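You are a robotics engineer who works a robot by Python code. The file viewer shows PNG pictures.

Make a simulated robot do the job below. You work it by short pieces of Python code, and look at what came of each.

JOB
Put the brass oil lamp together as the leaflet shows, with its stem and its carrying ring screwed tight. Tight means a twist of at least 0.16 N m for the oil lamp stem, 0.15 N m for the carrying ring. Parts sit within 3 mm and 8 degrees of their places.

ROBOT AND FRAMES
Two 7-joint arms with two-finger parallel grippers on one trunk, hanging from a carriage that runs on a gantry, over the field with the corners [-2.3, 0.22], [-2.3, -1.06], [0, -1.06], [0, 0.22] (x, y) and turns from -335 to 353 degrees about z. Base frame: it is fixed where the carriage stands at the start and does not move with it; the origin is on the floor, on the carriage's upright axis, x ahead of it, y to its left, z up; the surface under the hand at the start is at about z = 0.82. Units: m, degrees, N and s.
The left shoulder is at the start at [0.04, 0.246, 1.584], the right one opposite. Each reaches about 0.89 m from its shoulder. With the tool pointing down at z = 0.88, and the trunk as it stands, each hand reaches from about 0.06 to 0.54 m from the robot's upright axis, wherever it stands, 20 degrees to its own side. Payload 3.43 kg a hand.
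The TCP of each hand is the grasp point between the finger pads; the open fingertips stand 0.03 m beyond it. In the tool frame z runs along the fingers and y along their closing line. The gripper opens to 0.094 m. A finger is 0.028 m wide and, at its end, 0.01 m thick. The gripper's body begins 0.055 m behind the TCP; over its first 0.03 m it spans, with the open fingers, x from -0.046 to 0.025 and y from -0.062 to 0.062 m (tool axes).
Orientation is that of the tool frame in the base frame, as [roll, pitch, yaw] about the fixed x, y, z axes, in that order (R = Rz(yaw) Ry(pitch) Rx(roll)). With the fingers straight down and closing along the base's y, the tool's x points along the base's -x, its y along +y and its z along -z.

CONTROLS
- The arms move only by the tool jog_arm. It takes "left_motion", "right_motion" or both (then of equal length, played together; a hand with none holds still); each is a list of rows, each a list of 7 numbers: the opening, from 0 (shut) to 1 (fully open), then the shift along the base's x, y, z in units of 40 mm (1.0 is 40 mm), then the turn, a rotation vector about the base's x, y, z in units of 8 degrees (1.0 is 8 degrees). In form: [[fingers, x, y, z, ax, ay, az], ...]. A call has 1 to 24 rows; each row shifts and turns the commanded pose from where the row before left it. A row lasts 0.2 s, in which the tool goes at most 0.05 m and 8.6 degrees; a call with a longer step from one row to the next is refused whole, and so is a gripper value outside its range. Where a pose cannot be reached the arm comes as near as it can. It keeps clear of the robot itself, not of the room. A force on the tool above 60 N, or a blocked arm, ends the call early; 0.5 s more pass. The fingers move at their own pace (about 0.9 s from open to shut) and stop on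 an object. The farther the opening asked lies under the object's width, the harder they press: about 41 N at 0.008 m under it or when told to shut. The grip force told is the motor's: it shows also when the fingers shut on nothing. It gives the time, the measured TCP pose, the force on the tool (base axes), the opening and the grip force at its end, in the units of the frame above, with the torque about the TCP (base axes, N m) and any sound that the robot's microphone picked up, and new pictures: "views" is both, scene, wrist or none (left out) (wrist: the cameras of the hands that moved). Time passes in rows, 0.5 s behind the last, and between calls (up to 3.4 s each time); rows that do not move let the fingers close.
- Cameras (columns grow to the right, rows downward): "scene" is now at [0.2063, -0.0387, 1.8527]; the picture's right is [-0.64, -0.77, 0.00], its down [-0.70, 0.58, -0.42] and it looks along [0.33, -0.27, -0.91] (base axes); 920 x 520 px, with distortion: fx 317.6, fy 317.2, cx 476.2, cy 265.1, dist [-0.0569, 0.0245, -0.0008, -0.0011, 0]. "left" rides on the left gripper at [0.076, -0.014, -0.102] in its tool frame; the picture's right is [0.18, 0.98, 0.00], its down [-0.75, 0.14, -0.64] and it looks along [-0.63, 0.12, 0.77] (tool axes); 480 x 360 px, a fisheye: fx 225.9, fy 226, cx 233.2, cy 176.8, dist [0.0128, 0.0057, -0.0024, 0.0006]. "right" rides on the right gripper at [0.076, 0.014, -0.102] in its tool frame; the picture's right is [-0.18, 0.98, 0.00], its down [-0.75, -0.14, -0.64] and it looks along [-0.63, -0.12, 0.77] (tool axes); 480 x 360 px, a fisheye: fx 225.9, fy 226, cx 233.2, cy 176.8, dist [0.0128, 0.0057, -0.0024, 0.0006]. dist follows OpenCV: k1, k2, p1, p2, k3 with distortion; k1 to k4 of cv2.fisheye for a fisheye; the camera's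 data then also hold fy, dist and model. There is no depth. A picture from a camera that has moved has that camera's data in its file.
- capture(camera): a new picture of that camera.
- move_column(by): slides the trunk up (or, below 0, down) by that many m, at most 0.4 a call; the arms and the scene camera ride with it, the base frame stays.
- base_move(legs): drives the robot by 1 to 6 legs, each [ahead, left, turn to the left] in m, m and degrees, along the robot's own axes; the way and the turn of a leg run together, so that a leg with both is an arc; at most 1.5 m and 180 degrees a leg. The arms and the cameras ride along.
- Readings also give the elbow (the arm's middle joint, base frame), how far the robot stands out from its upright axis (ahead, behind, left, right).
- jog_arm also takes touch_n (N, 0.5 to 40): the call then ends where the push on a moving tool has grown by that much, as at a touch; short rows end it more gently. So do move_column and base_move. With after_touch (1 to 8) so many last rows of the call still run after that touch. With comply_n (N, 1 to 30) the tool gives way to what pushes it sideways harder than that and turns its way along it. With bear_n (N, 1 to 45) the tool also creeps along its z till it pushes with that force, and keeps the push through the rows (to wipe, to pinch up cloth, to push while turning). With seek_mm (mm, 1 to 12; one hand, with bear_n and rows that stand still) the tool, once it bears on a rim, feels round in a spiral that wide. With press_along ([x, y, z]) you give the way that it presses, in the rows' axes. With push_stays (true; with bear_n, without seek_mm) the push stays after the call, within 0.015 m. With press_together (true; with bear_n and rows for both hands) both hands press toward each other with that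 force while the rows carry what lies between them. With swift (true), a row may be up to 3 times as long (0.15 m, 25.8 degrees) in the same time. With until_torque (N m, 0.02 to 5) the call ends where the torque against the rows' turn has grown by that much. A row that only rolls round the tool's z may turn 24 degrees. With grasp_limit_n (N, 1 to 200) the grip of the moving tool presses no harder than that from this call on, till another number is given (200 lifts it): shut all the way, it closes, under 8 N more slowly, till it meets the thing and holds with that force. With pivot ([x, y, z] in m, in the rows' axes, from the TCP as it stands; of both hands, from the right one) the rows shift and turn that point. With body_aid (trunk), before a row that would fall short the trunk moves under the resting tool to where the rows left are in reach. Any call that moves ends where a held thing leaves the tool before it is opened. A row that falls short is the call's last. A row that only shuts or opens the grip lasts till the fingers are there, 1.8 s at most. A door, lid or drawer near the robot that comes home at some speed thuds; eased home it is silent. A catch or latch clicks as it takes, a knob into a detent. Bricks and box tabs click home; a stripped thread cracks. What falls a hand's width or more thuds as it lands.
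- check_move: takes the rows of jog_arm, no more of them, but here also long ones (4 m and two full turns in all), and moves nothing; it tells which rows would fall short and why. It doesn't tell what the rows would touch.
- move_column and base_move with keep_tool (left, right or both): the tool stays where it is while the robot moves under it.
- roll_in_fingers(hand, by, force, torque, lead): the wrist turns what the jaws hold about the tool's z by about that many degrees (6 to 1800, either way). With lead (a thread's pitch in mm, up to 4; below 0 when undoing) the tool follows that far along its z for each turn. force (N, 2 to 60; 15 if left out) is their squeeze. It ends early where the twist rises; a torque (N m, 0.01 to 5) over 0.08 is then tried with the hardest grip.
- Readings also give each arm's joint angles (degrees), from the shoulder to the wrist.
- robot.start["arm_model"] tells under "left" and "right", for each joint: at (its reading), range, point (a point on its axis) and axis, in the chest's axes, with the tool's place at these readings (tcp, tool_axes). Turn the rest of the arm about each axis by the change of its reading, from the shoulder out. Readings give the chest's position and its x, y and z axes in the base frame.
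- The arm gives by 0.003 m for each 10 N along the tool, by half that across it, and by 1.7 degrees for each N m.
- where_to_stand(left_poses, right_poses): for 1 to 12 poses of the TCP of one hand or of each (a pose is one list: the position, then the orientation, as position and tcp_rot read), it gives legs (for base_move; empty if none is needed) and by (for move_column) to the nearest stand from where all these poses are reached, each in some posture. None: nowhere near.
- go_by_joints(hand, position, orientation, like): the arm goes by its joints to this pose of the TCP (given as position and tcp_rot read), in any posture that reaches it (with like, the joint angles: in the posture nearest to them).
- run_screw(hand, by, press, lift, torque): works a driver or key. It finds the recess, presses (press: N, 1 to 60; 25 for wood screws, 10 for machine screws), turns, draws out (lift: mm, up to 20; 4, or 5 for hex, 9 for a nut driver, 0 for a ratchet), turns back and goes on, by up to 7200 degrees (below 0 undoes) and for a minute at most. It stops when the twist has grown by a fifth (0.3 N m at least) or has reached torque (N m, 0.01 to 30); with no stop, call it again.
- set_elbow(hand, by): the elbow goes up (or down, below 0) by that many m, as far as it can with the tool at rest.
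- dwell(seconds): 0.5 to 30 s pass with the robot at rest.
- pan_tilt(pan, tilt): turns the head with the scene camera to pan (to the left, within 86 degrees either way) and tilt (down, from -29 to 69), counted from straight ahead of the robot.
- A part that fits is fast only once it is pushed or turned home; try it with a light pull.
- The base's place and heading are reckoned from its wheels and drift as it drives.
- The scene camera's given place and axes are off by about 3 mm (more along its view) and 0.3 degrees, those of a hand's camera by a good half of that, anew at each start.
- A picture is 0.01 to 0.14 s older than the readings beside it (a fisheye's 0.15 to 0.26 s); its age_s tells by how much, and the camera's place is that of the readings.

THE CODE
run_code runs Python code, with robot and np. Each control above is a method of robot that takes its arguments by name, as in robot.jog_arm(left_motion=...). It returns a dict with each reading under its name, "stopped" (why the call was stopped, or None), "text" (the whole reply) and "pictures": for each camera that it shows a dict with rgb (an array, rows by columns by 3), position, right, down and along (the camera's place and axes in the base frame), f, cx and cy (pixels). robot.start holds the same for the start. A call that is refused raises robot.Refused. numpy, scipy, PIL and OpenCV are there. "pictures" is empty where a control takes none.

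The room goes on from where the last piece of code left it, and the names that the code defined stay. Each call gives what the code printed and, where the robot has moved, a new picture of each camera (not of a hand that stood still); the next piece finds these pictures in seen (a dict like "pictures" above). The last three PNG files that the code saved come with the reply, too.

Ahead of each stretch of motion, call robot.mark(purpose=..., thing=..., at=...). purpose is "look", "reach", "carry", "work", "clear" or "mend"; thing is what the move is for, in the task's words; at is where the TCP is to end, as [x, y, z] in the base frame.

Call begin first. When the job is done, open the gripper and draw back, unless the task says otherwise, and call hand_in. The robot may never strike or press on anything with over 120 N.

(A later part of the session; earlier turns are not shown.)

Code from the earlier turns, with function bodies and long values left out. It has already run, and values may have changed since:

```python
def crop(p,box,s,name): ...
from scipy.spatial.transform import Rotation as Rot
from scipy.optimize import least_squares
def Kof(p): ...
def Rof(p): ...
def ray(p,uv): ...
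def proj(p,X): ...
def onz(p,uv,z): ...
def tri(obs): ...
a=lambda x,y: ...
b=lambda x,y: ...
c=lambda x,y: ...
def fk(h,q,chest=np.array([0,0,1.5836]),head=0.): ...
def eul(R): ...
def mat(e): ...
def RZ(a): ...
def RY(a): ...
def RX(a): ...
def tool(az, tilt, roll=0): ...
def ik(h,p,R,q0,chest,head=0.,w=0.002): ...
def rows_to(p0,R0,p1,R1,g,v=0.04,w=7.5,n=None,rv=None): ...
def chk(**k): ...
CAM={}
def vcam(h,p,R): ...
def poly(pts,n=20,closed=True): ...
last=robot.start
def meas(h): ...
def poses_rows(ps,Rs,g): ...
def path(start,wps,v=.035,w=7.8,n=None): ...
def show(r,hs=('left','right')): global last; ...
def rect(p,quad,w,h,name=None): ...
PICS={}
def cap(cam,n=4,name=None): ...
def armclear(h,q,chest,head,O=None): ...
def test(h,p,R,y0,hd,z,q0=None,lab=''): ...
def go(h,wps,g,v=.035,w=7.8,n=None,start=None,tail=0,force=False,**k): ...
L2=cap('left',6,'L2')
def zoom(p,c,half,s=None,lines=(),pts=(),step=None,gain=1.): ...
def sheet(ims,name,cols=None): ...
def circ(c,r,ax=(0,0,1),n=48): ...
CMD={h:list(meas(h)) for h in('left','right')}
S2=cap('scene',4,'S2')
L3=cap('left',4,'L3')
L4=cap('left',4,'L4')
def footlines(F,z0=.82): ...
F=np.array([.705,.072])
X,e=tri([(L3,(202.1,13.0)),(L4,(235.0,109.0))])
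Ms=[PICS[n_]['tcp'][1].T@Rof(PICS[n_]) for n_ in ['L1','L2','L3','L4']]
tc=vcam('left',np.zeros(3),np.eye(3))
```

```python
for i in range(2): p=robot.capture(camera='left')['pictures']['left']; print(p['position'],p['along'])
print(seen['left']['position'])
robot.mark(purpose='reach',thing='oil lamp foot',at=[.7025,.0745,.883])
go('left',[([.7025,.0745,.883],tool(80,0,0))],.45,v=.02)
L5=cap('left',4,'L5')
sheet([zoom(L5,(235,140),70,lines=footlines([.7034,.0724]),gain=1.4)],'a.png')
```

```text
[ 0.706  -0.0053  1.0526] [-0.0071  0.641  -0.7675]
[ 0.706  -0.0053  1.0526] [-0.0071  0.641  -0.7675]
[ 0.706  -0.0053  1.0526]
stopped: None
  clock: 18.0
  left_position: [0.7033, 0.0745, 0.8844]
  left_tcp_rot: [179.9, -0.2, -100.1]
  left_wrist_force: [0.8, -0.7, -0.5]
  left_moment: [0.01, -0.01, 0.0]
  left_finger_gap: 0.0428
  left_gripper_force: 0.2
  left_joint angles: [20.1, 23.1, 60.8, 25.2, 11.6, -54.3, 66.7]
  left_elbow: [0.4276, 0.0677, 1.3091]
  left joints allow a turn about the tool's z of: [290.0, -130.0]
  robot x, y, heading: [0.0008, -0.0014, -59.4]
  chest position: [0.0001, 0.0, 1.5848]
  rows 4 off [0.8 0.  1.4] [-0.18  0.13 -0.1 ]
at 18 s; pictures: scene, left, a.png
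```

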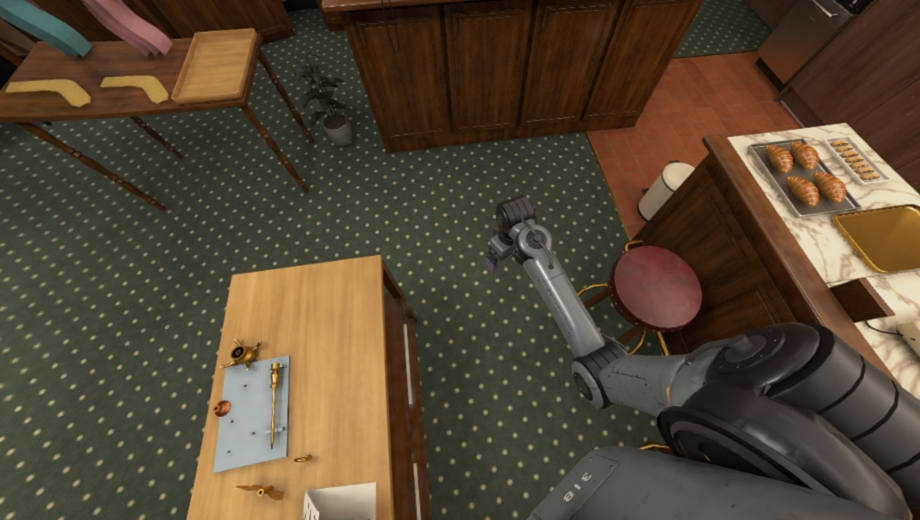

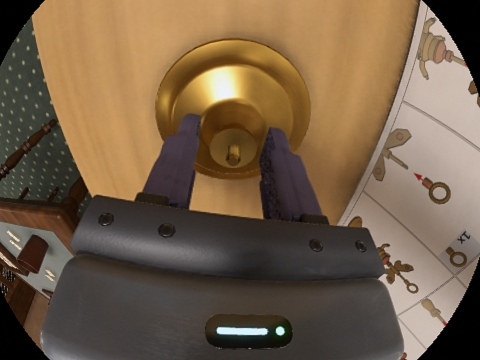

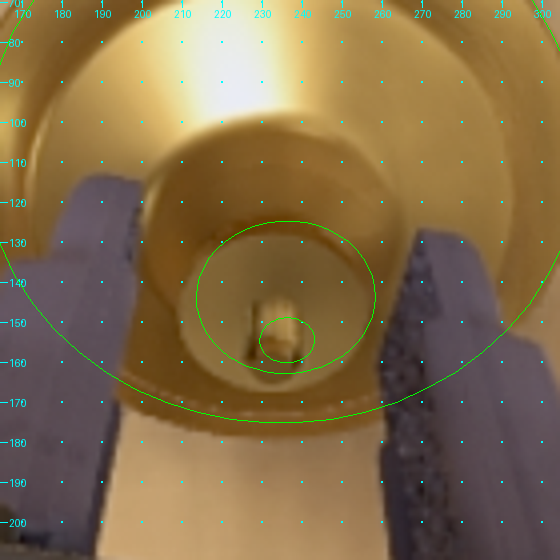

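```python
def fkm(h,r=None):
    r=r or last
    return fk(h,r[h+'_joint angles'],np.array(r['chest position']),r['robot x, y, heading'][2])[:2]
L5['cmd']=tuple(CMD['left']); L4['cmd']=(np.array([.705,.072,.95]),tool(80,0,0))
L5['fk']=fkm('left'); L4['fk']=fk('left',[14.5, 13.9, 58.5, 53.7, 17.3, -72.4, 63.4],np.array([0,0,1.5848]),-59.4)[:2]
L3['fk']=fk('left',[-2.4, 3.8, 49.4, 92.8, 46.8, -96.1, 88.7],np.array([0,0,1.5848]),-59.4)[:2]
for p in(L3,L4,L5):
    for k in('tcp','cmd','fk'):
        if k in p:
            t,T=p[k]; print(k,t,T.T@(p['position']-t),np.degrees(Rot.from_matrix((T.T@Rof(p))@CAM['left'][1].T).as_rotvec()))
print(tri([(L3,(202.1,13.0)),(L4,(235.0,109.0)),(L5,(233,147.8))]))
robot.mark(purpose='reach',thing='oil lamp foot',at=[.7025,.0745,.883])
r=robot.jog_arm(left_motion=[[0,0,0,0,0,0,0]]); show(r,('left',))
L6=cap('left',4,'L6'); print(L5['position'],L6['position'],fkm('left')[0])
sheet([zoom(L5,(235,140),55,gain=1.4),zoom(L6,(235,140),55,gain=1.4)],'a.png')
```

```text
tcp [0.6177 0.1058 1.0552] [ 0.0757 -0.0136 -0.1017] [0.0578 0.0446 0.0954]
fk [0.6177 0.1061 1.0551] [ 0.0759 -0.0134 -0.1018] [0.0977 0.0827 0.001 ]
tcp [0.7062 0.0714 0.9493] [ 0.0757 -0.0129 -0.1032] [ 0.057   0.0219 -0.0268]
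cmd [0.705 0.072 0.95 ] [ 0.076  -0.0144 -0.1026] [-0.1431  0.1217  0.0733]
fk [0.7063 0.0726 0.9507] [ 0.077  -0.0132 -0.1018] [-0.0251 -0.0161 -0.0306]
tcp [0.7033 0.0745 0.8844] [ 0.0751 -0.0161 -0.1027] [-0.1049 -0.011  -0.0043]
cmd [0.7025 0.0745 0.883 ] [ 0.0746 -0.0169 -0.1043] [-0.205   0.1888  0.0961]
fk [0.7038 0.0749 0.8841] [ 0.0755 -0.0157 -0.103 ] [-0.1273 -0.0009 -0.0325]
(array([0.7045, 0.0718, 0.8707]), array([-0.5, -0.9, -1.3,  1.1,  1.4, -0.6]))
stopped: None
  clock: 18.9
  left_position: [0.7035, 0.0739, 0.8868]
  left_tcp_rot: [179.7, -0.1, -100.2]
  left_wrist_force: [-9.6, 1.8, 17.1]
  left_mean force: [-5.62, 0.91, 9.92]
  left_moment: [-0.07, 0.02, 0.03]
  left_finger_gap: 0.0275
  left_gripper_force: 41.3
  left_joint angles: [19.7, 22.3, 61.0, 27.3, 12.1, -55.7, 66.2]
  left_elbow: [0.4245, 0.0718, 1.3055]
  left joints allow a turn about the tool's z of: [290.0, -130.0]
  robot x, y, heading: [0.0007, -0.0014, -59.3]
  chest position: [-0.0002, 0.0002, 1.585]
[ 0.7062 -0.0019  0.9873] [ 0.7041 -0.0019  0.9891] [0.7031 0.0766 0.8873]
at 19 s; pictures: scene, left, a.png
```

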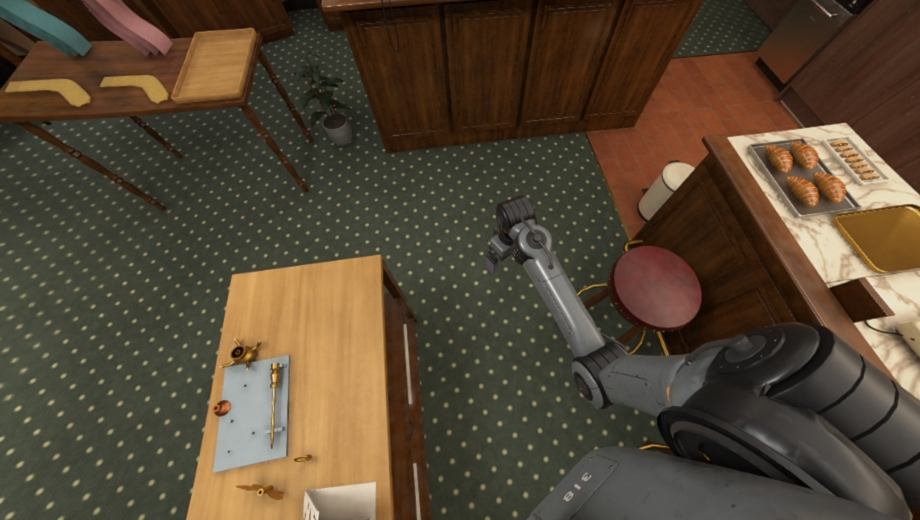

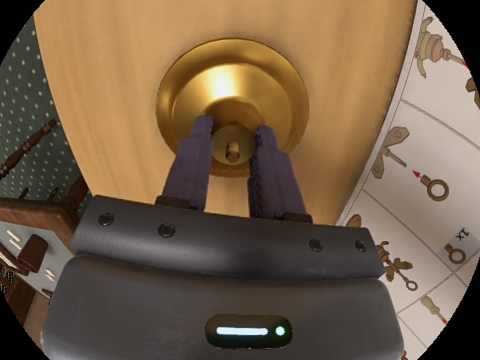

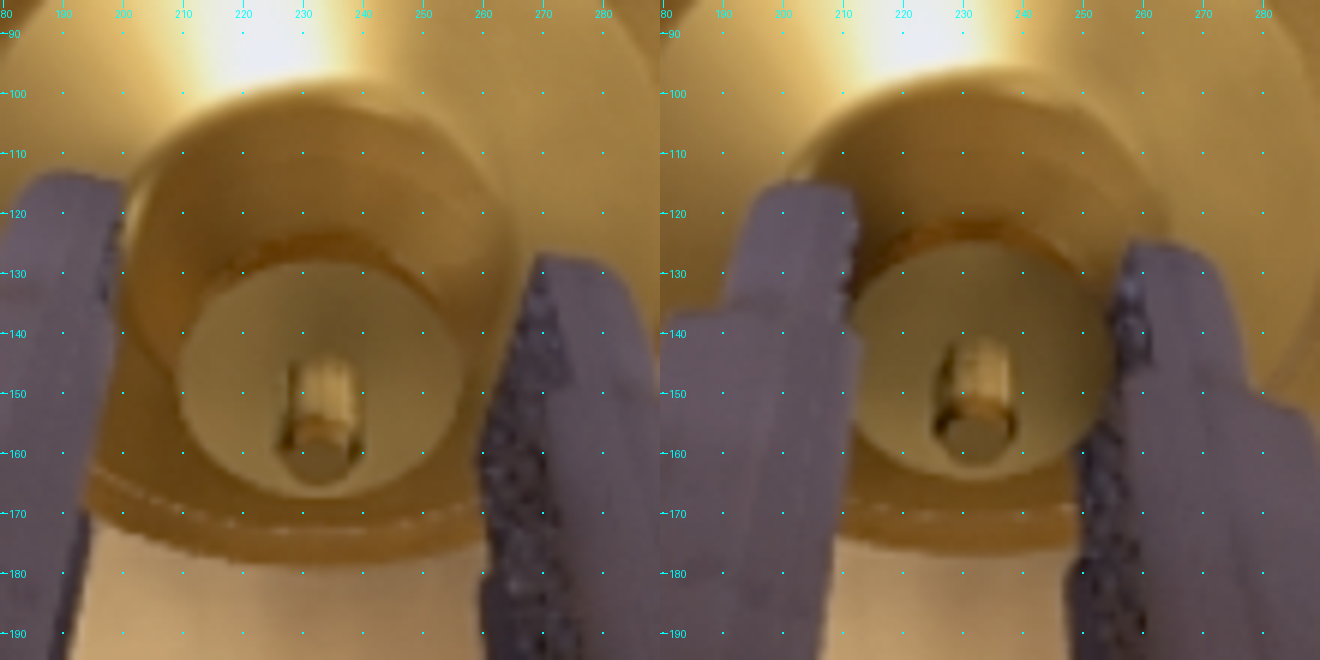

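```python
robot.mark(purpose='carry',thing='oil lamp foot',at=[.52,-.58,.886])
go('left',[([.7025,.0745,.91],tool(80,0,0)),([.68,.05,1.0],tool(80,0,0))],0,v=.02,tail=2)
L7=cap('left',4,'L7'); L7['cmd']=tuple(CMD['left'])
sheet([zoom(L6,(235,120),82,gain=1.4),zoom(L7,(235,120),82,gain=1.4)],'a.png')
```

```text
stopped: None
  clock: 21.6
  left_position: [0.6811, 0.0506, 1.0002]
  left_tcp_rot: [179.8, -0.1, -100.1]
  left_wrist_force: [0.5, 0.5, -13.7]
  left_mean force: [-0.42, -0.02, -12.68]
  left_moment: [0.03, -0.03, 0.04]
  left_finger_gap: 0.0272
  left_gripper_force: 41.1
  left_joint angles: [9.8, 8.1, 52.3, 71.6, 25.2, -83.5, 61.5]
  left_elbow: [0.333, 0.0631, 1.2606]
  left joints allow a turn about the tool's z of: [360.0, -230.0]
  robot x, y, heading: [0.0008, -0.0014, -59.4]
  chest position: [-0.0012, 0.0004, 1.5851]
  rows 9 off [1.1 0.6 0.2] [-0.06  0.21 -0.1 ]
at 22 s; pictures: scene, left, a.png
```

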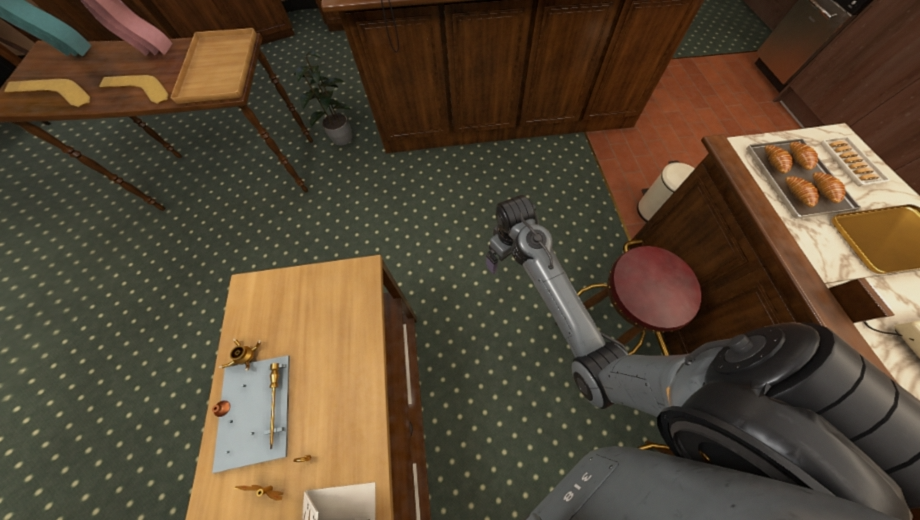

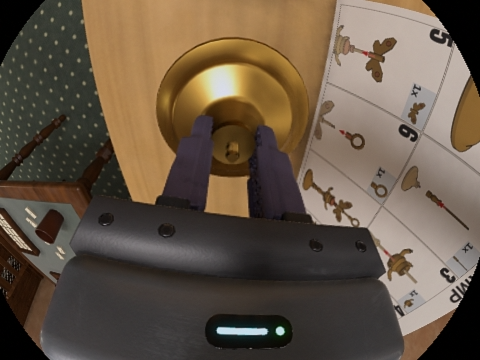

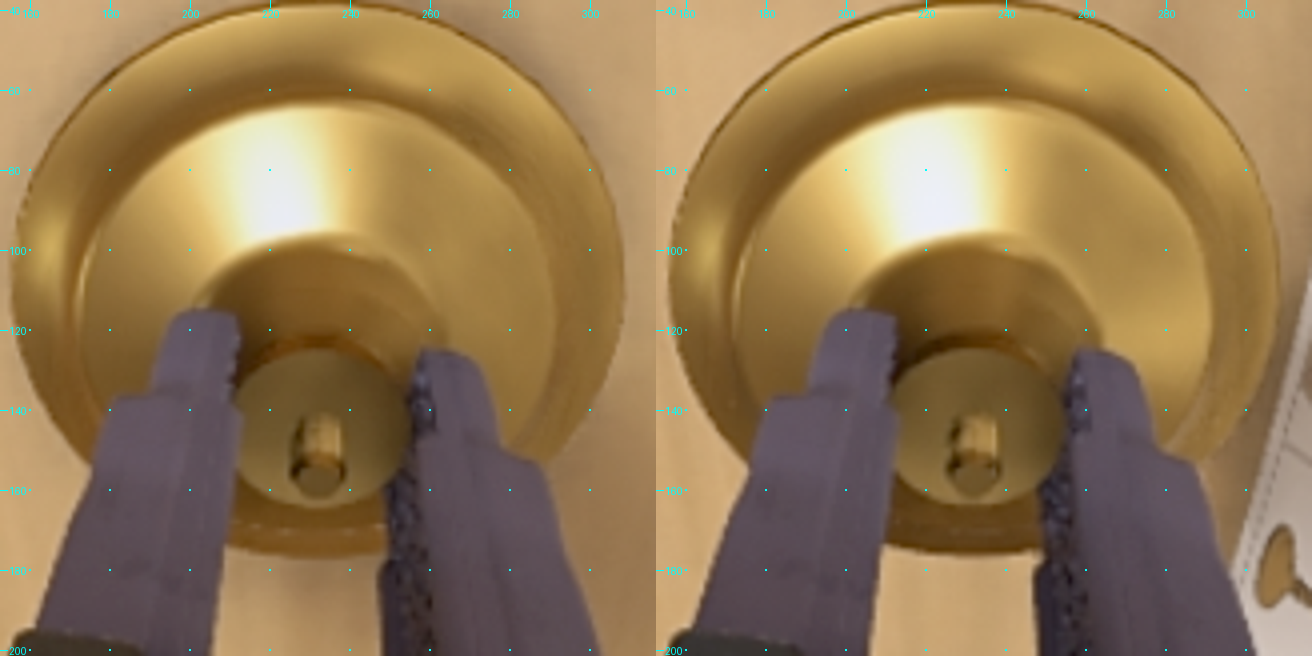

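```python
hd=np.radians(last['robot x, y, heading'][2]); d=np.array([-.002,-.40])
leg=[float(d@[np.cos(hd),np.sin(hd)]),float(d@[-np.sin(hd),np.cos(hd)]),0]
r=robot.base_move(legs=[leg]); show(r)
def fused(h):
    a,A=meas(h); b,B=fkm(h); return [(a+b)/2,Rot.from_matrix([A,B]).mean().as_matrix()]
CMD={h:fused(h) for h in('left','right')}
S3=cap('scene',4,'S3'); L8=cap('left',6,'L8'); L8['cmd']=tuple(CMD['left'])
crop(L8,(0,0,480,220),3,'a.png')
```

```text
stopped: None
  clock: 24.3
  left_position: [0.6778, -0.3521, 1.0009]
  left_tcp_rot: [179.8, -0.1, -100.2]
  left_wrist_force: [-1.5, 0.5, -12.3]
  left_moment: [0.01, -0.02, -0.01]
  left_finger_gap: 0.0272
  left_gripper_force: 41.3
  left_joint angles: [9.8, 8.1, 52.3, 71.6, 25.2, -83.5, 61.5]
  left_elbow: [0.3304, -0.3414, 1.2622]
  right_position: [-0.0804, -0.9691, 1.0933]
  right_tcp_rot: [-180.0, 0.0, 120.6]
  right_wrist_force: [-0.8, -0.8, 0.1]
  right_moment: [0.03, 0.01, -0.03]
  right_finger_gap: 0.0941
  right_gripper_force: 0.0
  right_joint angles: [5.1, 1.4, 14.3, 94.8, 0.7, -100.1, -15.0]
  right_elbow: [-0.1785, -0.6199, 1.2488]
  robot x, y, heading: [-0.0053, -0.3999, -59.4]
  chest position: [-0.0035, -0.4021, 1.5843]
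at 24 s; pictures: scene, right, left, a.png
```

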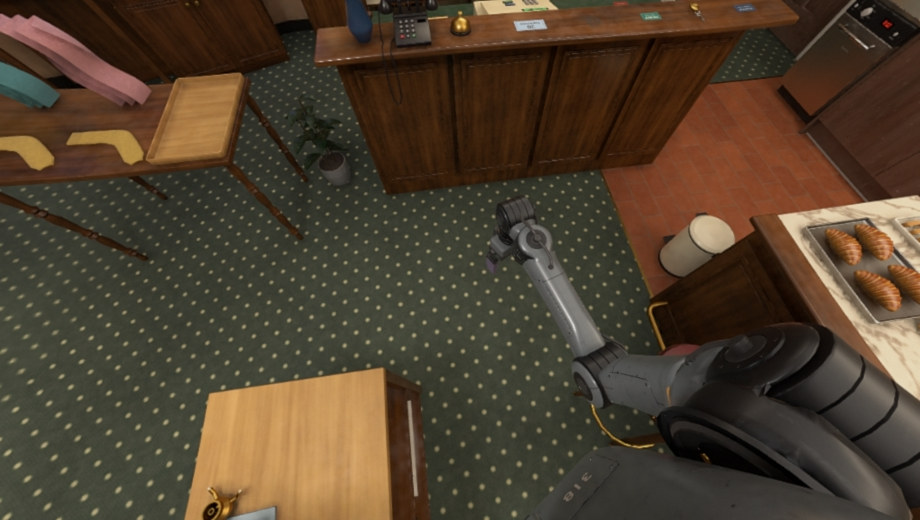

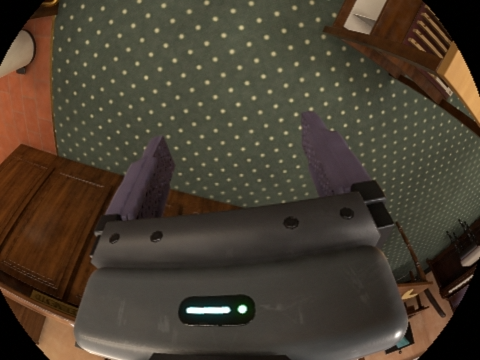

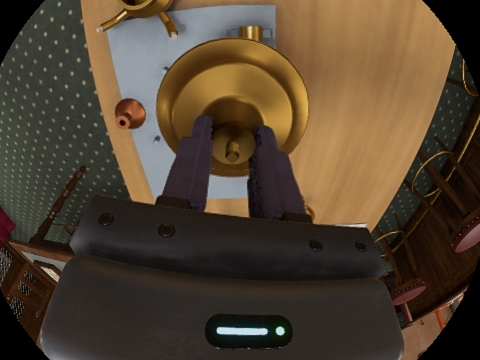

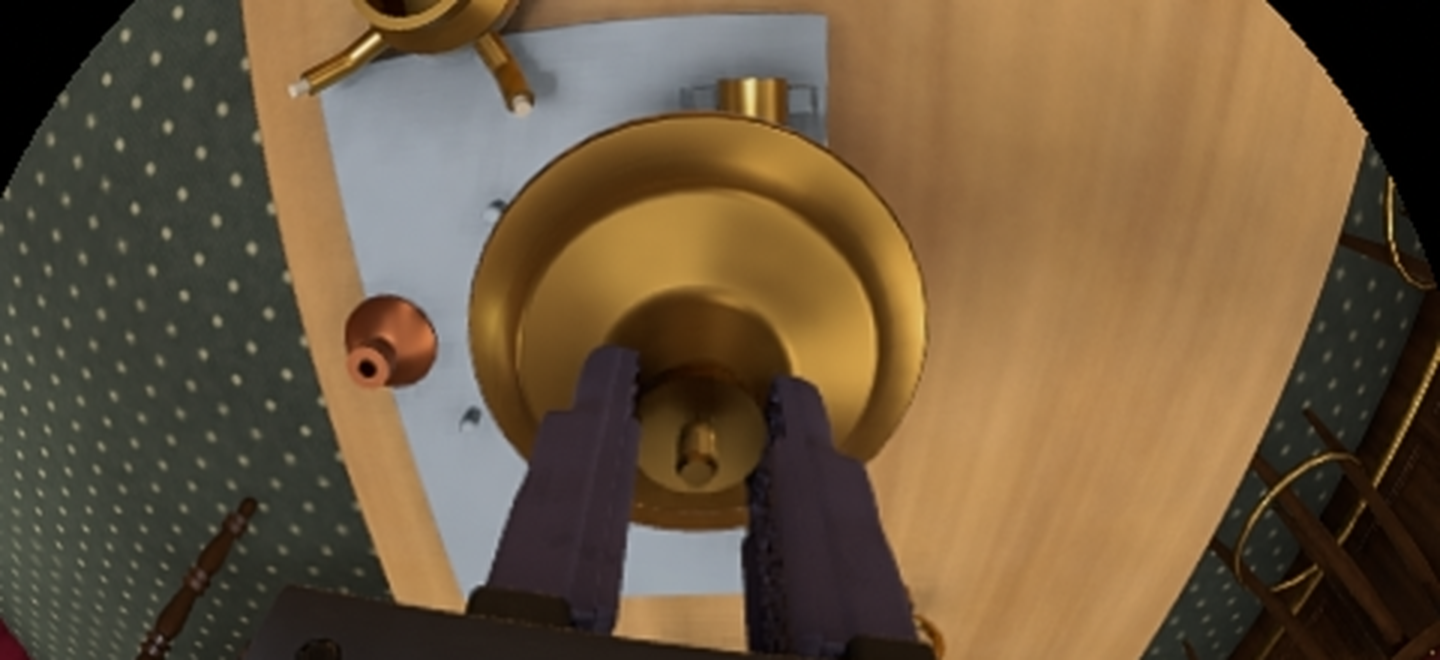

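```python
go('left',[([.54,-.552,.95],tool(72,0,0)),([.52,-.58,.895],tool(70,0,0))],0,v=.03)
go('left',[([.52,-.58,.878],tool(70,0,0))],0,v=.003,touch_n=11)
L9=cap('left',4,'L9')
```

```text
stopped: None
  clock: 27.0
  left_position: [0.5198, -0.5806, 0.8954]
  left_tcp_rot: [-179.8, -0.2, -110.0]
  left_wrist_force: [0.5, -0.3, -12.3]
  left_moment: [0.05, -0.02, 0.0]
  left_finger_gap: 0.0272
  left_gripper_force: 40.6
  left_joint angles: [14.1, -7.6, 30.5, 57.1, 29.5, -62.3, 74.3]
  left_elbow: [0.2576, -0.4214, 1.2639]
  left joints allow a turn about the tool's z of: [360.0, -200.0]
  robot x, y, heading: [-0.0053, -0.4004, -59.4]
  chest position: [-0.0033, -0.4022, 1.5843]
  rows 11 off [-0.2 -0.6  0.4] [-0.26 -0.12  0.  ]
stopped: stopped in row 6 (left hand): the force on the tool changed by as much as was asked; the commanded pose now lies on the row's line, as far along as the tool got
  clock: 28.6
  left_position: [0.5206, -0.5813, 0.8871]
  left_tcp_rot: [-179.9, -0.2, -110.0]
  left_wrist_force: [-0.2, 0.0, -13.4]
  left_moment: [0.05, 0.0, -0.04]
  left_finger_gap: 0.0272
  left_gripper_force: 41.5
  left_joint angles: [14.8, -7.3, 31.6, 54.8, 28.5, -60.7, 74.7]
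  left_elbow: [0.2633, -0.422, 1.2607]
  left joints allow a turn about the tool's z of: [360.0, -200.0]
  robot x, y, heading: [-0.0052, -0.4004, -59.4]
  chest position: [-0.0034, -0.4022, 1.5842]
  stopped in row 6 (left hand): the force on the tool changed by as much as was asked; the commanded pose now lies on the row's line, as far along as the tool got
  rows 6 off [ 0.6 -1.3  9.1] [-0.22 -0.03  0.  ]
at 29 s; pictures: scene, left
```

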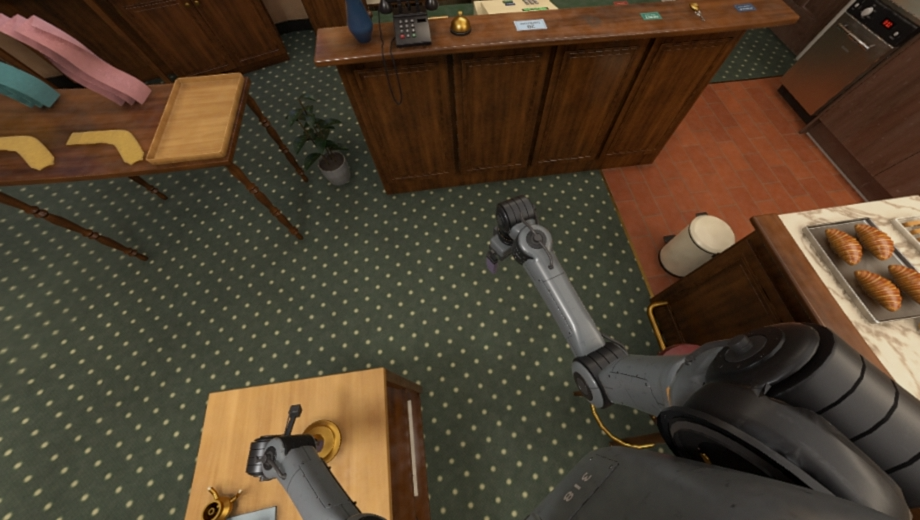

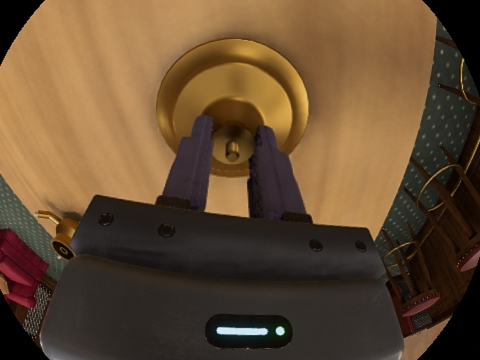

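```python
r=robot.jog_arm(left_motion=[[0,0,0,-.0025/.04,0,0,0],[0,0,0,0,0,0,0]]); print(r['left_wrist_force'],r['left_position'])
if r['left_wrist_force'][2]>-9:
    robot.mark(purpose='clear',thing='oil lamp foot',at=[.54,-.58,1.0])
    r=robot.jog_arm(left_motion=[[.45,0,0,0,0,0,0],[.45,0,0,.6,0,0,0]]+[[.45,.17,0,.76,0,0,0]]*3); show(r,('left',))
    L10=cap('left',4,'L10'); S4=cap('scene',4,'S4')
    robot.mark(purpose='reach',thing='oil lamp stem',at=[.65,-.33,.86])
    r=robot.base_move(legs=[[0,0,29.4]]); print(r['stopped'])
    r=robot.move_column(by=-.16,keep_tool='left'); show(r)
    robot.mark(purpose='look',thing='oil lamp parts',at=r['left_position'])
    r=robot.pan_tilt(pan=25,tilt=62); last={**last,**r}
    CMD={h:fused(h) for h in('left','right')}
    S5=cap('scene',6,'S5'); L11=cap('left',6,'L11'); L11['cmd']=tuple(CMD['left'])
```

```text
[1.7, 1.9, -7.8] [0.5206, -0.5813, 0.8871]
stopped: None
  clock: 32.0
  left_position: [0.5396, -0.5817, 0.999]
  left_tcp_rot: [-179.9, 0.1, -110.0]
  left_wrist_force: [0.3, -0.2, 0.4]
  left_moment: [0.02, 0.03, 0.01]
  left_finger_gap: 0.0424
  left_gripper_force: 0.1
  left_joint angles: [8.8, -2.6, 16.0, 77.3, 45.7, -83.0, 68.7]
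  left_elbow: [0.2652, -0.383, 1.2555]
  left joints allow a turn about the tool's z of: [360.0, -130.0]
  robot x, y, heading: [-0.0053, -0.4004, -59.4]
  chest position: [-0.004, -0.4027, 1.5844]
None
stopped: None
  clock: 36.9
  left_position: [0.5569, -0.2914, 0.9988]
  left_tcp_rot: [-179.9, 0.1, -80.6]
  left_wrist_force: [0.4, 0.8, -0.4]
  left_moment: [0.01, 0.0, -0.02]
  left_finger_gap: 0.0424
  left_gripper_force: 0.1
  left_joint angles: [5.3, 19.2, -4.0, 102.6, 50.3, -115.4, 84.4]
  left_elbow: [0.2619, -0.1458, 1.1076]
  right_position: [0.2085, -0.9331, 0.9328]
  right_tcp_rot: [180.0, 0.0, 149.9]
  right_wrist_force: [0.2, 0.1, -0.2]
  right_moment: [-0.01, 0.01, -0.05]
  right_finger_gap: 0.0941
  right_gripper_force: 0.1
  right_joint angles: [5.1, 1.5, 14.2, 94.9, 1.1, -100.2, -15.3]
  right_elbow: [-0.0455, -0.6782, 1.0901]
  robot x, y, heading: [-0.0011, -0.4049, -30.1]
  chest position: [-0.0031, -0.4033, 1.4238]
at 39 s; pictures: scene, right, left
```

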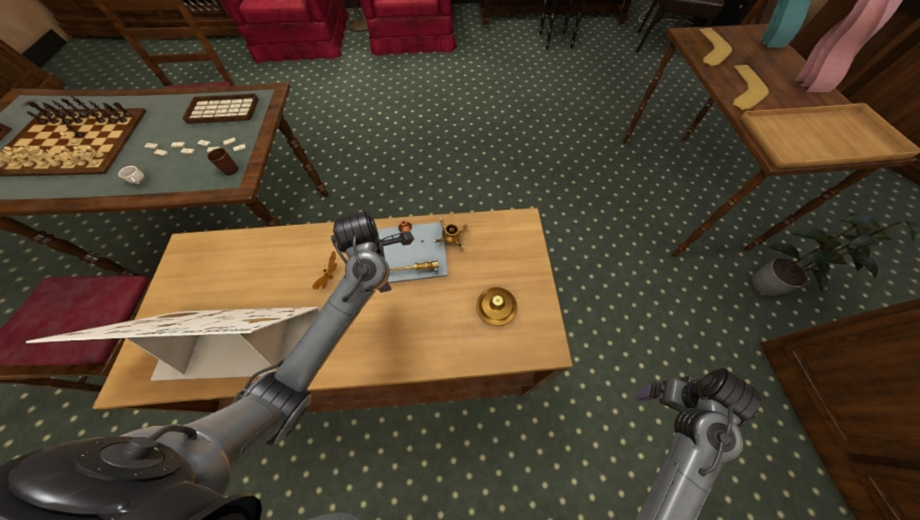

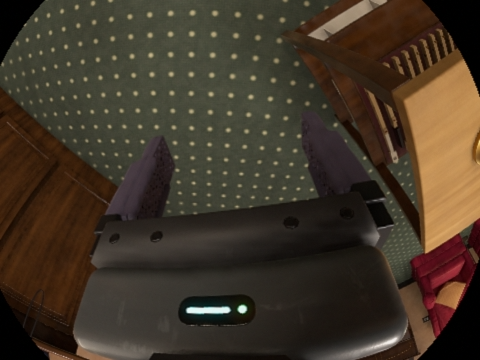

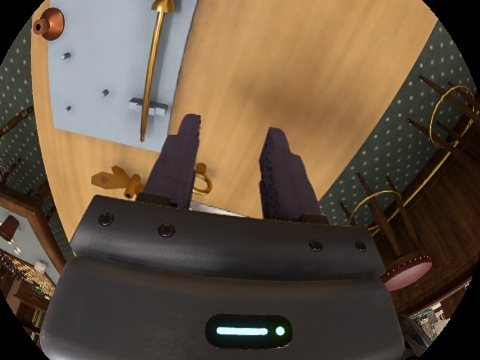

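```python
stem=[[.6474,-.1847,.8543],[.6535,-.4198,.8601]]
sheet([zoom(L11,(130,105),(110,105),s=5,lines=[poly(np.array(stem),20,False)])],'a.png')
sheet([zoom(S5,(440,270),(90,60),s=8,lines=[poly(np.array(stem),20,False)]+footlines([.5203,-.581],.823))],'b.png')
sheet([zoom(S2,(260,420),(70,100),s=6,lines=[poly(np.array(stem),20,False)])],'c.png')
```

```text
at 39 s; pictures: a.png, b.png, c.png
```

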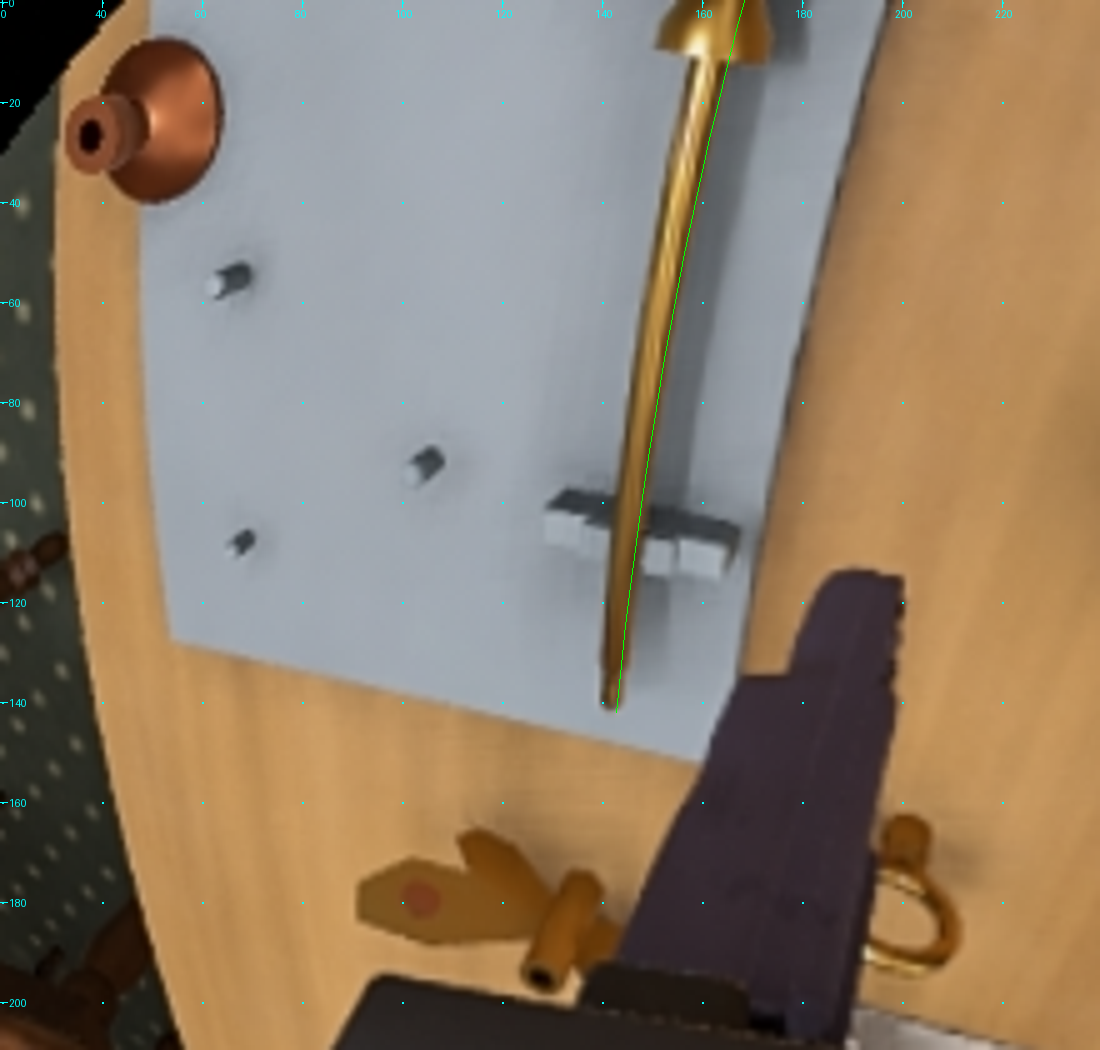

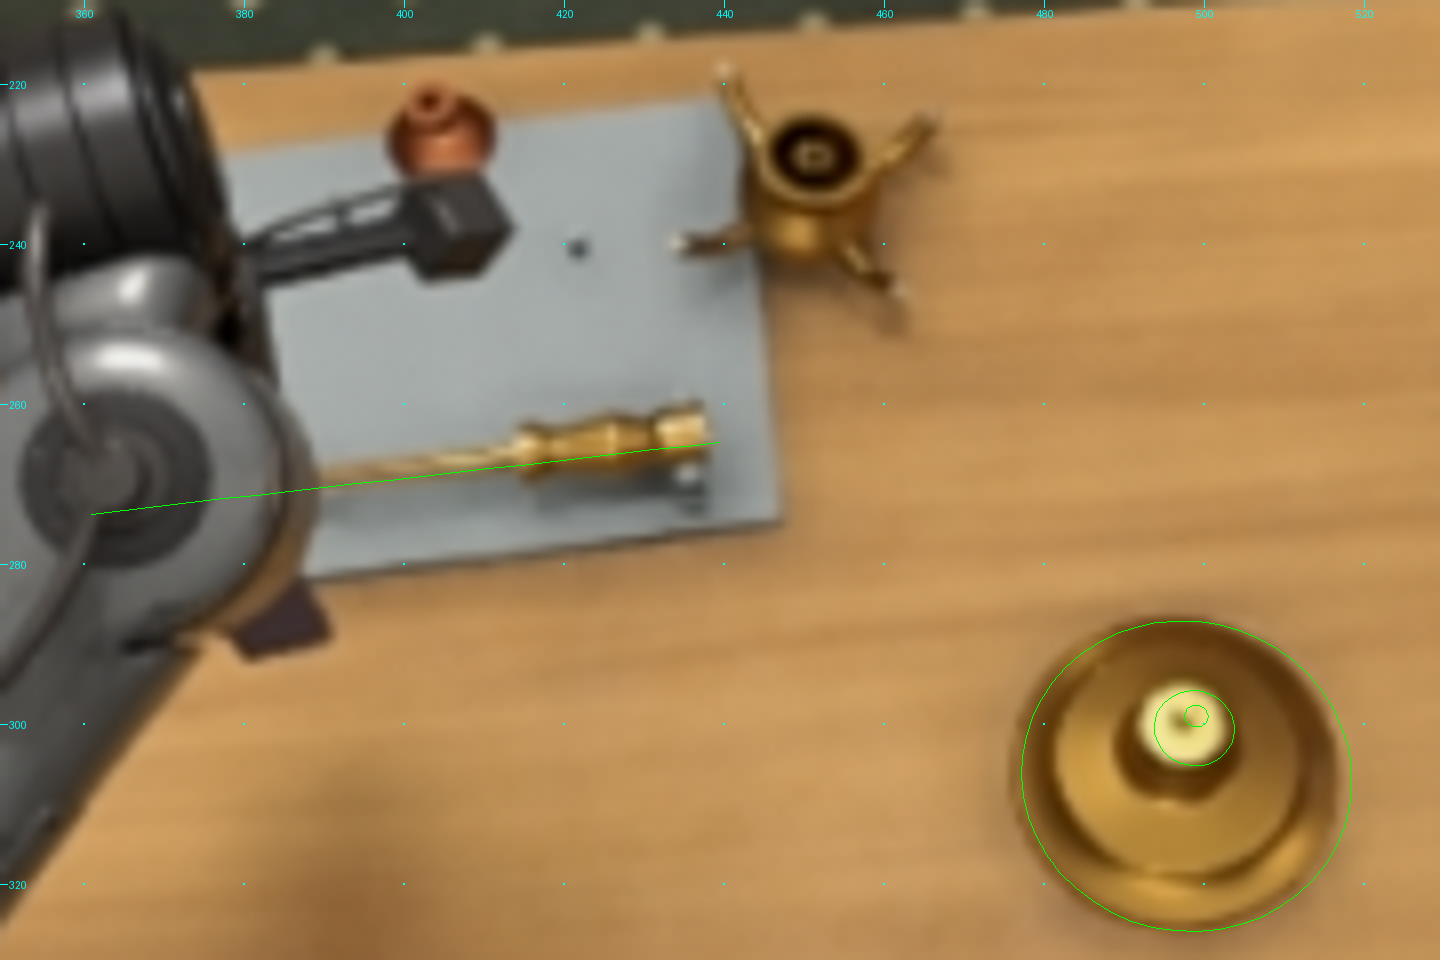

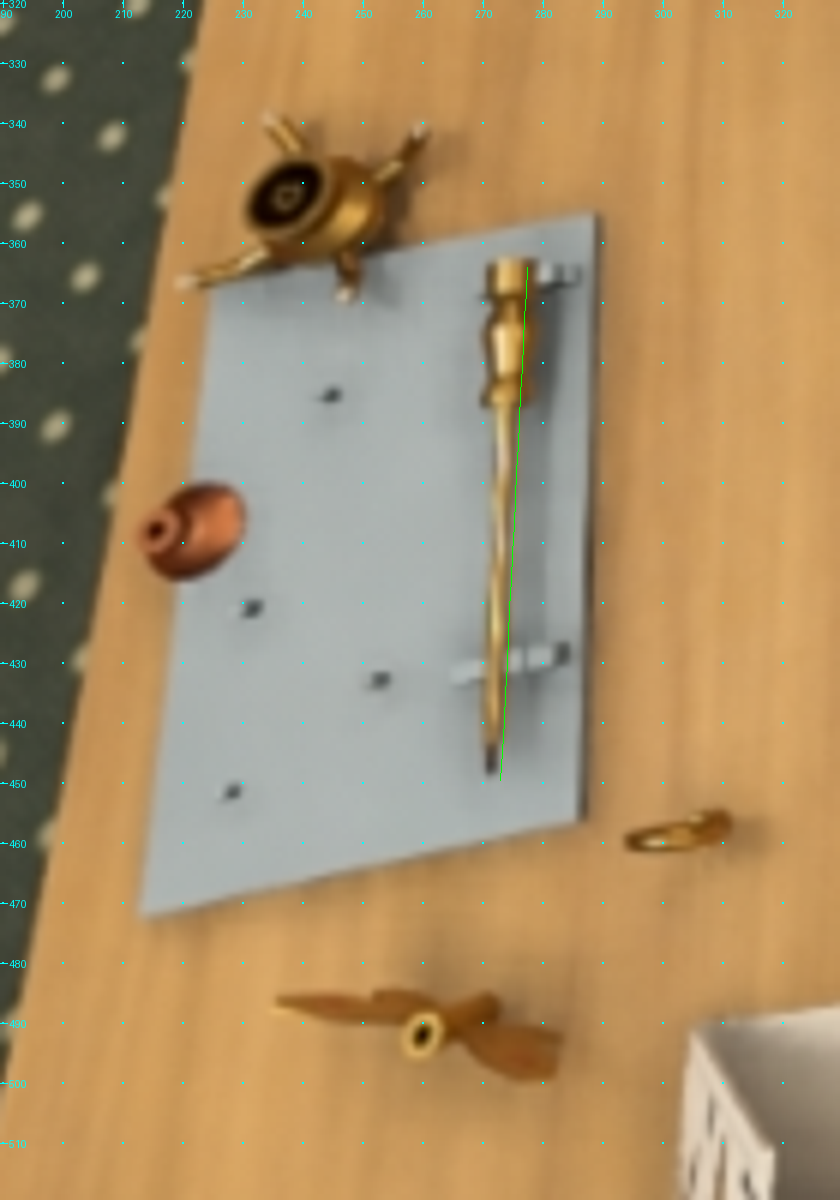

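```python
def shot(h,name,n=5):
    p=cap(h,n,name); p['cmd']=(CMD[h][0].copy(),CMD[h][1].copy()); p['fk']=fkm(h); p['gap']=last[h+'_finger_gap']; return p
def clear(h): return armclear(h,last[h+'_joint angles'],np.array(last['chest position']),last['robot x, y, heading'][2]).round(3)
L11['fk']=fkm('left')
Rg=tool(-87.5,35,180); G=np.array([.655,-.318,.857])
pre=G-Rg[:,2]*(.017+.07)
robot.mark(purpose='reach',thing='oil lamp stem',at=(G-Rg[:,2]*.017).tolist())
go('left',[(pre,Rg)],.3,v=.025); print(clear('left'))
L12=shot('left','L12'); S6=cap('scene',4,'S6')
sheet([zoom(L12,(210,105),(130,105),s=5,lines=[poly(np.array(stem),20,False)])],'a.png')
```

```text
stopped: None
  clock: 40.1
  left_position: [0.6536, -0.2697, 0.9262]
  left_tcp_rot: [179.7, -35.0, -87.5]
  left_wrist_force: [-0.8, -0.4, -0.5]
  left_moment: [-0.03, 0.0, -0.03]
  left_finger_gap: 0.0283
  left_gripper_force: 0.0
  left_joint angles: [33.4, -1.3, 55.0, 67.0, 41.4, -99.2, 33.6]
  left_elbow: [0.3387, -0.2941, 1.1518]
  left joints allow a turn about the tool's z of: [310.0, -180.0]
  robot x, y, heading: [-0.0011, -0.4049, -30.1]
  chest position: [-0.0032, -0.4033, 1.4238]
  rows 5 off [ 0.8 -1.6 -2.1] [-0.01  0.25 -0.17]
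0.219
at 40 s; pictures: scene, left, a.png
```

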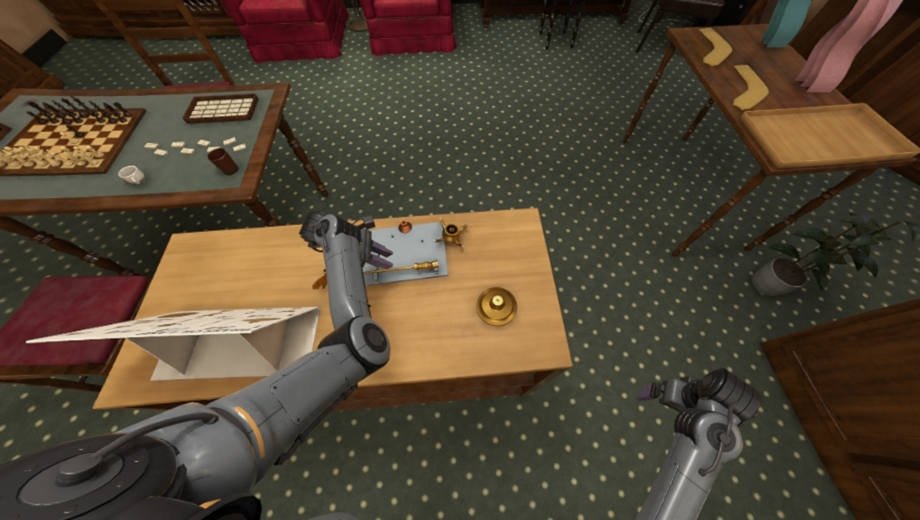

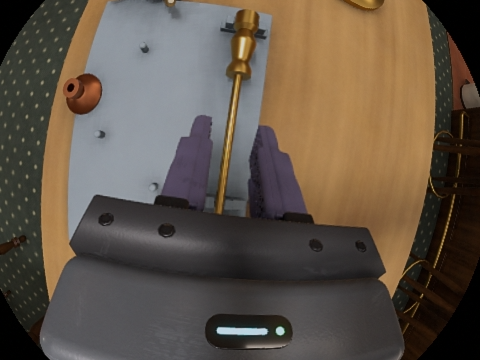

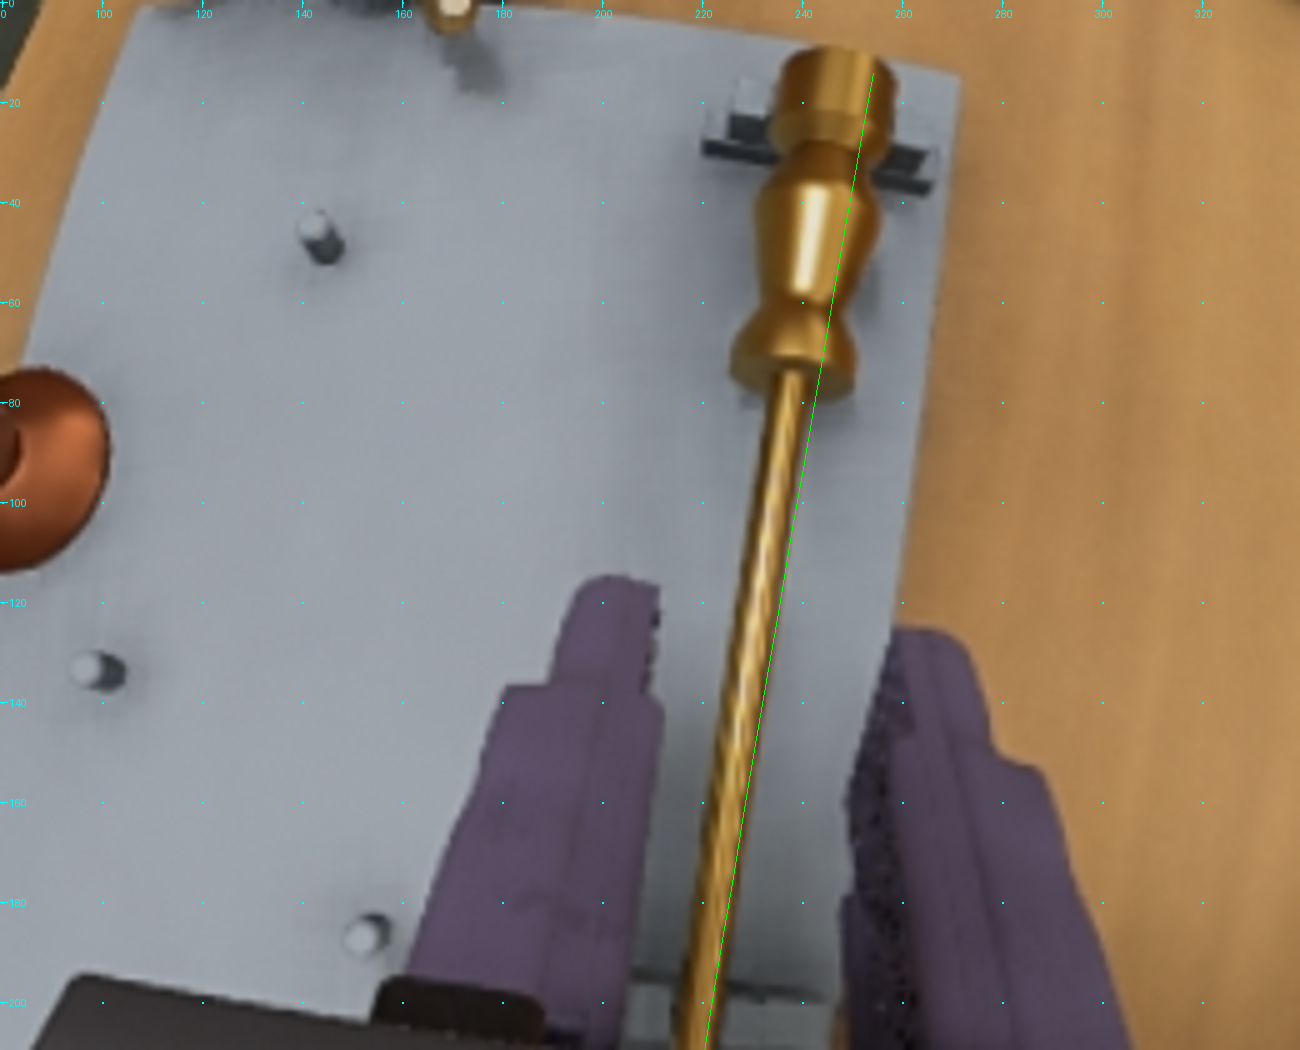

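```python
CAM0={}
for h in('left','right'):
    sg=1 if h=='left' else -1
    if h=='left':
        Ms=[p['tcp'][1].T@Rof(p) for p in PICS.values() if p['cam']=='left']
        M=Rot.from_matrix(Ms).mean().as_matrix()
        t=np.mean([p['tcp'][1].T@(p['position']-p['tcp'][0]) for p in PICS.values() if p['cam']=='left'],0); print(t,M)
    else: M=CAM['right'][1]
    CAM0[h]=(np.array([.076,-.014*sg,-.102]),M)
CAM=dict(CAM0)
def best(p,usecmd=True):
    h=p['cam']; T=Rof(p)@CAM0[h][1].T
    L=[p[k] for k in(('tcp','fk','cmd') if usecmd else ('tcp','fk')) if k in p]
    Rm=Rot.from_matrix([T]+[x[1] for x in L]).mean().as_matrix()
    return np.mean([p['position']-Rm@CAM0[h][0]]+[x[0] for x in L],0),Rm
def V(p,usecmd=True):
    d=vcam(p['cam'],*best(p,usecmd)); d['rgb']=p['rgb']; return d
def TV(p):
    d=vcam(p['cam'],np.zeros(3),np.eye(3)); d['rgb']=p['rgb']; return d
def poses(p):
    h=p['cam'];T=Rof(p)@CAM0[h][1].T
    print({k:p[k][0] for k in('tcp','fk','cmd') if k in p},'cam',p['position']-T@CAM0[h][0])
poses(L11);poses(L12)
A,B=V(L11),V(L12)
for n_,u1,u2 in[('pegB',(62.5,57.1),(97.5,133.5)),('pegC',(102.7,94.9),(151.9,187.1)),('lid',(37.5,26.5),(71.7,89)),('shoulder',(161.3,10.9),(237.7,75.1)),('pegBfoot',(67,54.3),(100.8,134)),('pegCfoot',(105.6,91.4),(153.5,185.6))]:
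    print(n_,tri([(A,u1),(B,u2)]))
def plane(p,uvs):
    d=ray(p,uvs); n=np.linalg.svd(d)[2][-1]; return n,n@p['position']
n1,c1=plane(A,[(161.1,12),(154.1,45),(148.6,77),(144.6,105),(141.5,138)])
n2,c2=plane(B,[(237.3,78),(233.6,100),(230.7,120),(224.7,160),(219.2,204)])
for y in(-.42,-.345,-.318,-.185):
    print(y,np.linalg.solve([[n1[0],n1[2]],[n2[0],n2[2]]],[c1-n1[1]*y,c2-n2[1]*y]))
print(onz(A,(141.3,141.5),.857),onz(B,(246.5,16.5),.857))
```

```text
[ 0.0764 -0.014  -0.1024] [[ 0.183  -0.7538 -0.6312]
 [ 0.9831  0.14    0.1178]
 [-0.0005 -0.6421  0.7666]]
{'tcp': array([ 0.5565, -0.2909,  1.0002]), 'fk': array([ 0.5579, -0.2923,  0.9995]), 'cmd': array([ 0.5572, -0.2916,  0.9999])} cam [ 0.5579 -0.2916  0.9993]
{'tcp': array([ 0.6536, -0.2697,  0.9262]), 'fk': array([ 0.654 , -0.2696,  0.9262]), 'cmd': array([ 0.6528, -0.2681,  0.9283])} cam [ 0.6533 -0.2699  0.9273]
pegB (array([ 0.7809, -0.2751,  0.847 ]), array([ 0.6,  0.3, -0.4, -0.3]))
pegC (array([ 0.7157, -0.2336,  0.8446]), array([-0.2, -0.2,  0.1,  0.1]))
lid (array([ 0.8176, -0.3147,  0.858 ]), array([ 1.4,  0.6, -1. , -0.6]))
shoulder (array([ 0.6569, -0.3509,  0.8537]), array([ 0.2,  0.2, -0.1, -0.2]))
pegBfoot (array([ 0.7842, -0.2752,  0.8331]), array([ 0.4,  0.3, -0.3, -0.2]))
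pegCfoot (array([ 0.7172, -0.2333,  0.8328]), array([ 0.1,  0.1, -0.1, -0.1]))
-0.42 [0.6603 0.8526]
-0.345 [0.6567 0.8539]
-0.318 [0.6553 0.8544]
-0.185 [0.6489 0.8567]
[ 0.6487 -0.1868  0.857 ] [ 0.6606 -0.4161  0.857 ]
at 40 s; pictures: none, as the robot has not moved
```

```python
Rg=tool(-87.2,35,180); G=np.array([.6538,-.317,.8555])
go('left',[(G-Rg[:,2]*.017,Rg)],.25,v=.018,tail=1)
L13=shot('left','L13'); poses(L13)
stem=np.array([[.6489,-.186,.855],[.6602,-.418,.855]])
if abs(last['left_wrist_force'][2])<4:
    r=robot.jog_arm(left_motion=[[0,0,0,0,0,0,0]]); show(r,('left',))
    L14=shot('left','L14'); poses(L14)
    sheet([zoom(V(p),(235,105),(55,105),s=5,lines=[poly(stem,20,False)]) for p in(L13,L14)],'a.png')
```

```text
stopped: None
  clock: 41.4
  left_position: [0.6524, -0.3079, 0.8694]
  left_tcp_rot: [-179.7, -35.1, -87.4]
  left_wrist_force: [-1.0, 0.0, -0.3]
  left_moment: [0.01, 0.0, 0.01]
  left_finger_gap: 0.0234
  left_gripper_force: 0.0
  left_joint angles: [38.0, -3.8, 65.0, 56.4, 37.0, -85.0, 32.1]
  left_elbow: [0.3507, -0.3163, 1.1648]
  left joints allow a turn about the tool's z of: [360.0, -210.0]
  robot x, y, heading: [-0.0011, -0.4048, -30.1]
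  chest position: [-0.003, -0.4032, 1.4238]
  rows 5 off [-0.9 -0.6 -0. ] [-0.09 -0.25 -0.03]
{'tcp': array([ 0.6524, -0.3079,  0.8694]), 'fk': array([ 0.653 , -0.3088,  0.8681]), 'cmd': array([ 0.6533, -0.3073,  0.8694])} cam [ 0.6527 -0.3076  0.8692]
stopped: None
  clock: 42.2
  left_position: [0.6524, -0.3079, 0.8694]
  left_tcp_rot: [-179.7, -35.1, -87.4]
  left_wrist_force: [-1.2, 0.1, -0.9]
  left_mean force: [0.34, 0.04, 0.05]
  left_moment: [-0.04, -0.02, -0.02]
  left_finger_gap: 0.0067
  left_gripper_force: 40.6
  left_joint angles: [38.0, -3.8, 65.0, 56.5, 37.0, -85.0, 32.1]
  left_elbow: [0.3507, -0.3163, 1.1648]
  left joints allow a turn about the tool's z of: [360.0, -210.0]
  robot x, y, heading: [-0.0011, -0.4049, -30.1]
  chest position: [-0.003, -0.4032, 1.4238]
{'tcp': array([ 0.6524, -0.3079,  0.8694]), 'fk': array([ 0.6533, -0.3083,  0.8685]), 'cmd': array([ 0.6533, -0.3073,  0.8694])} cam [ 0.6528 -0.3076  0.8692]
at 42 s; pictures: scene, left, a.png
```

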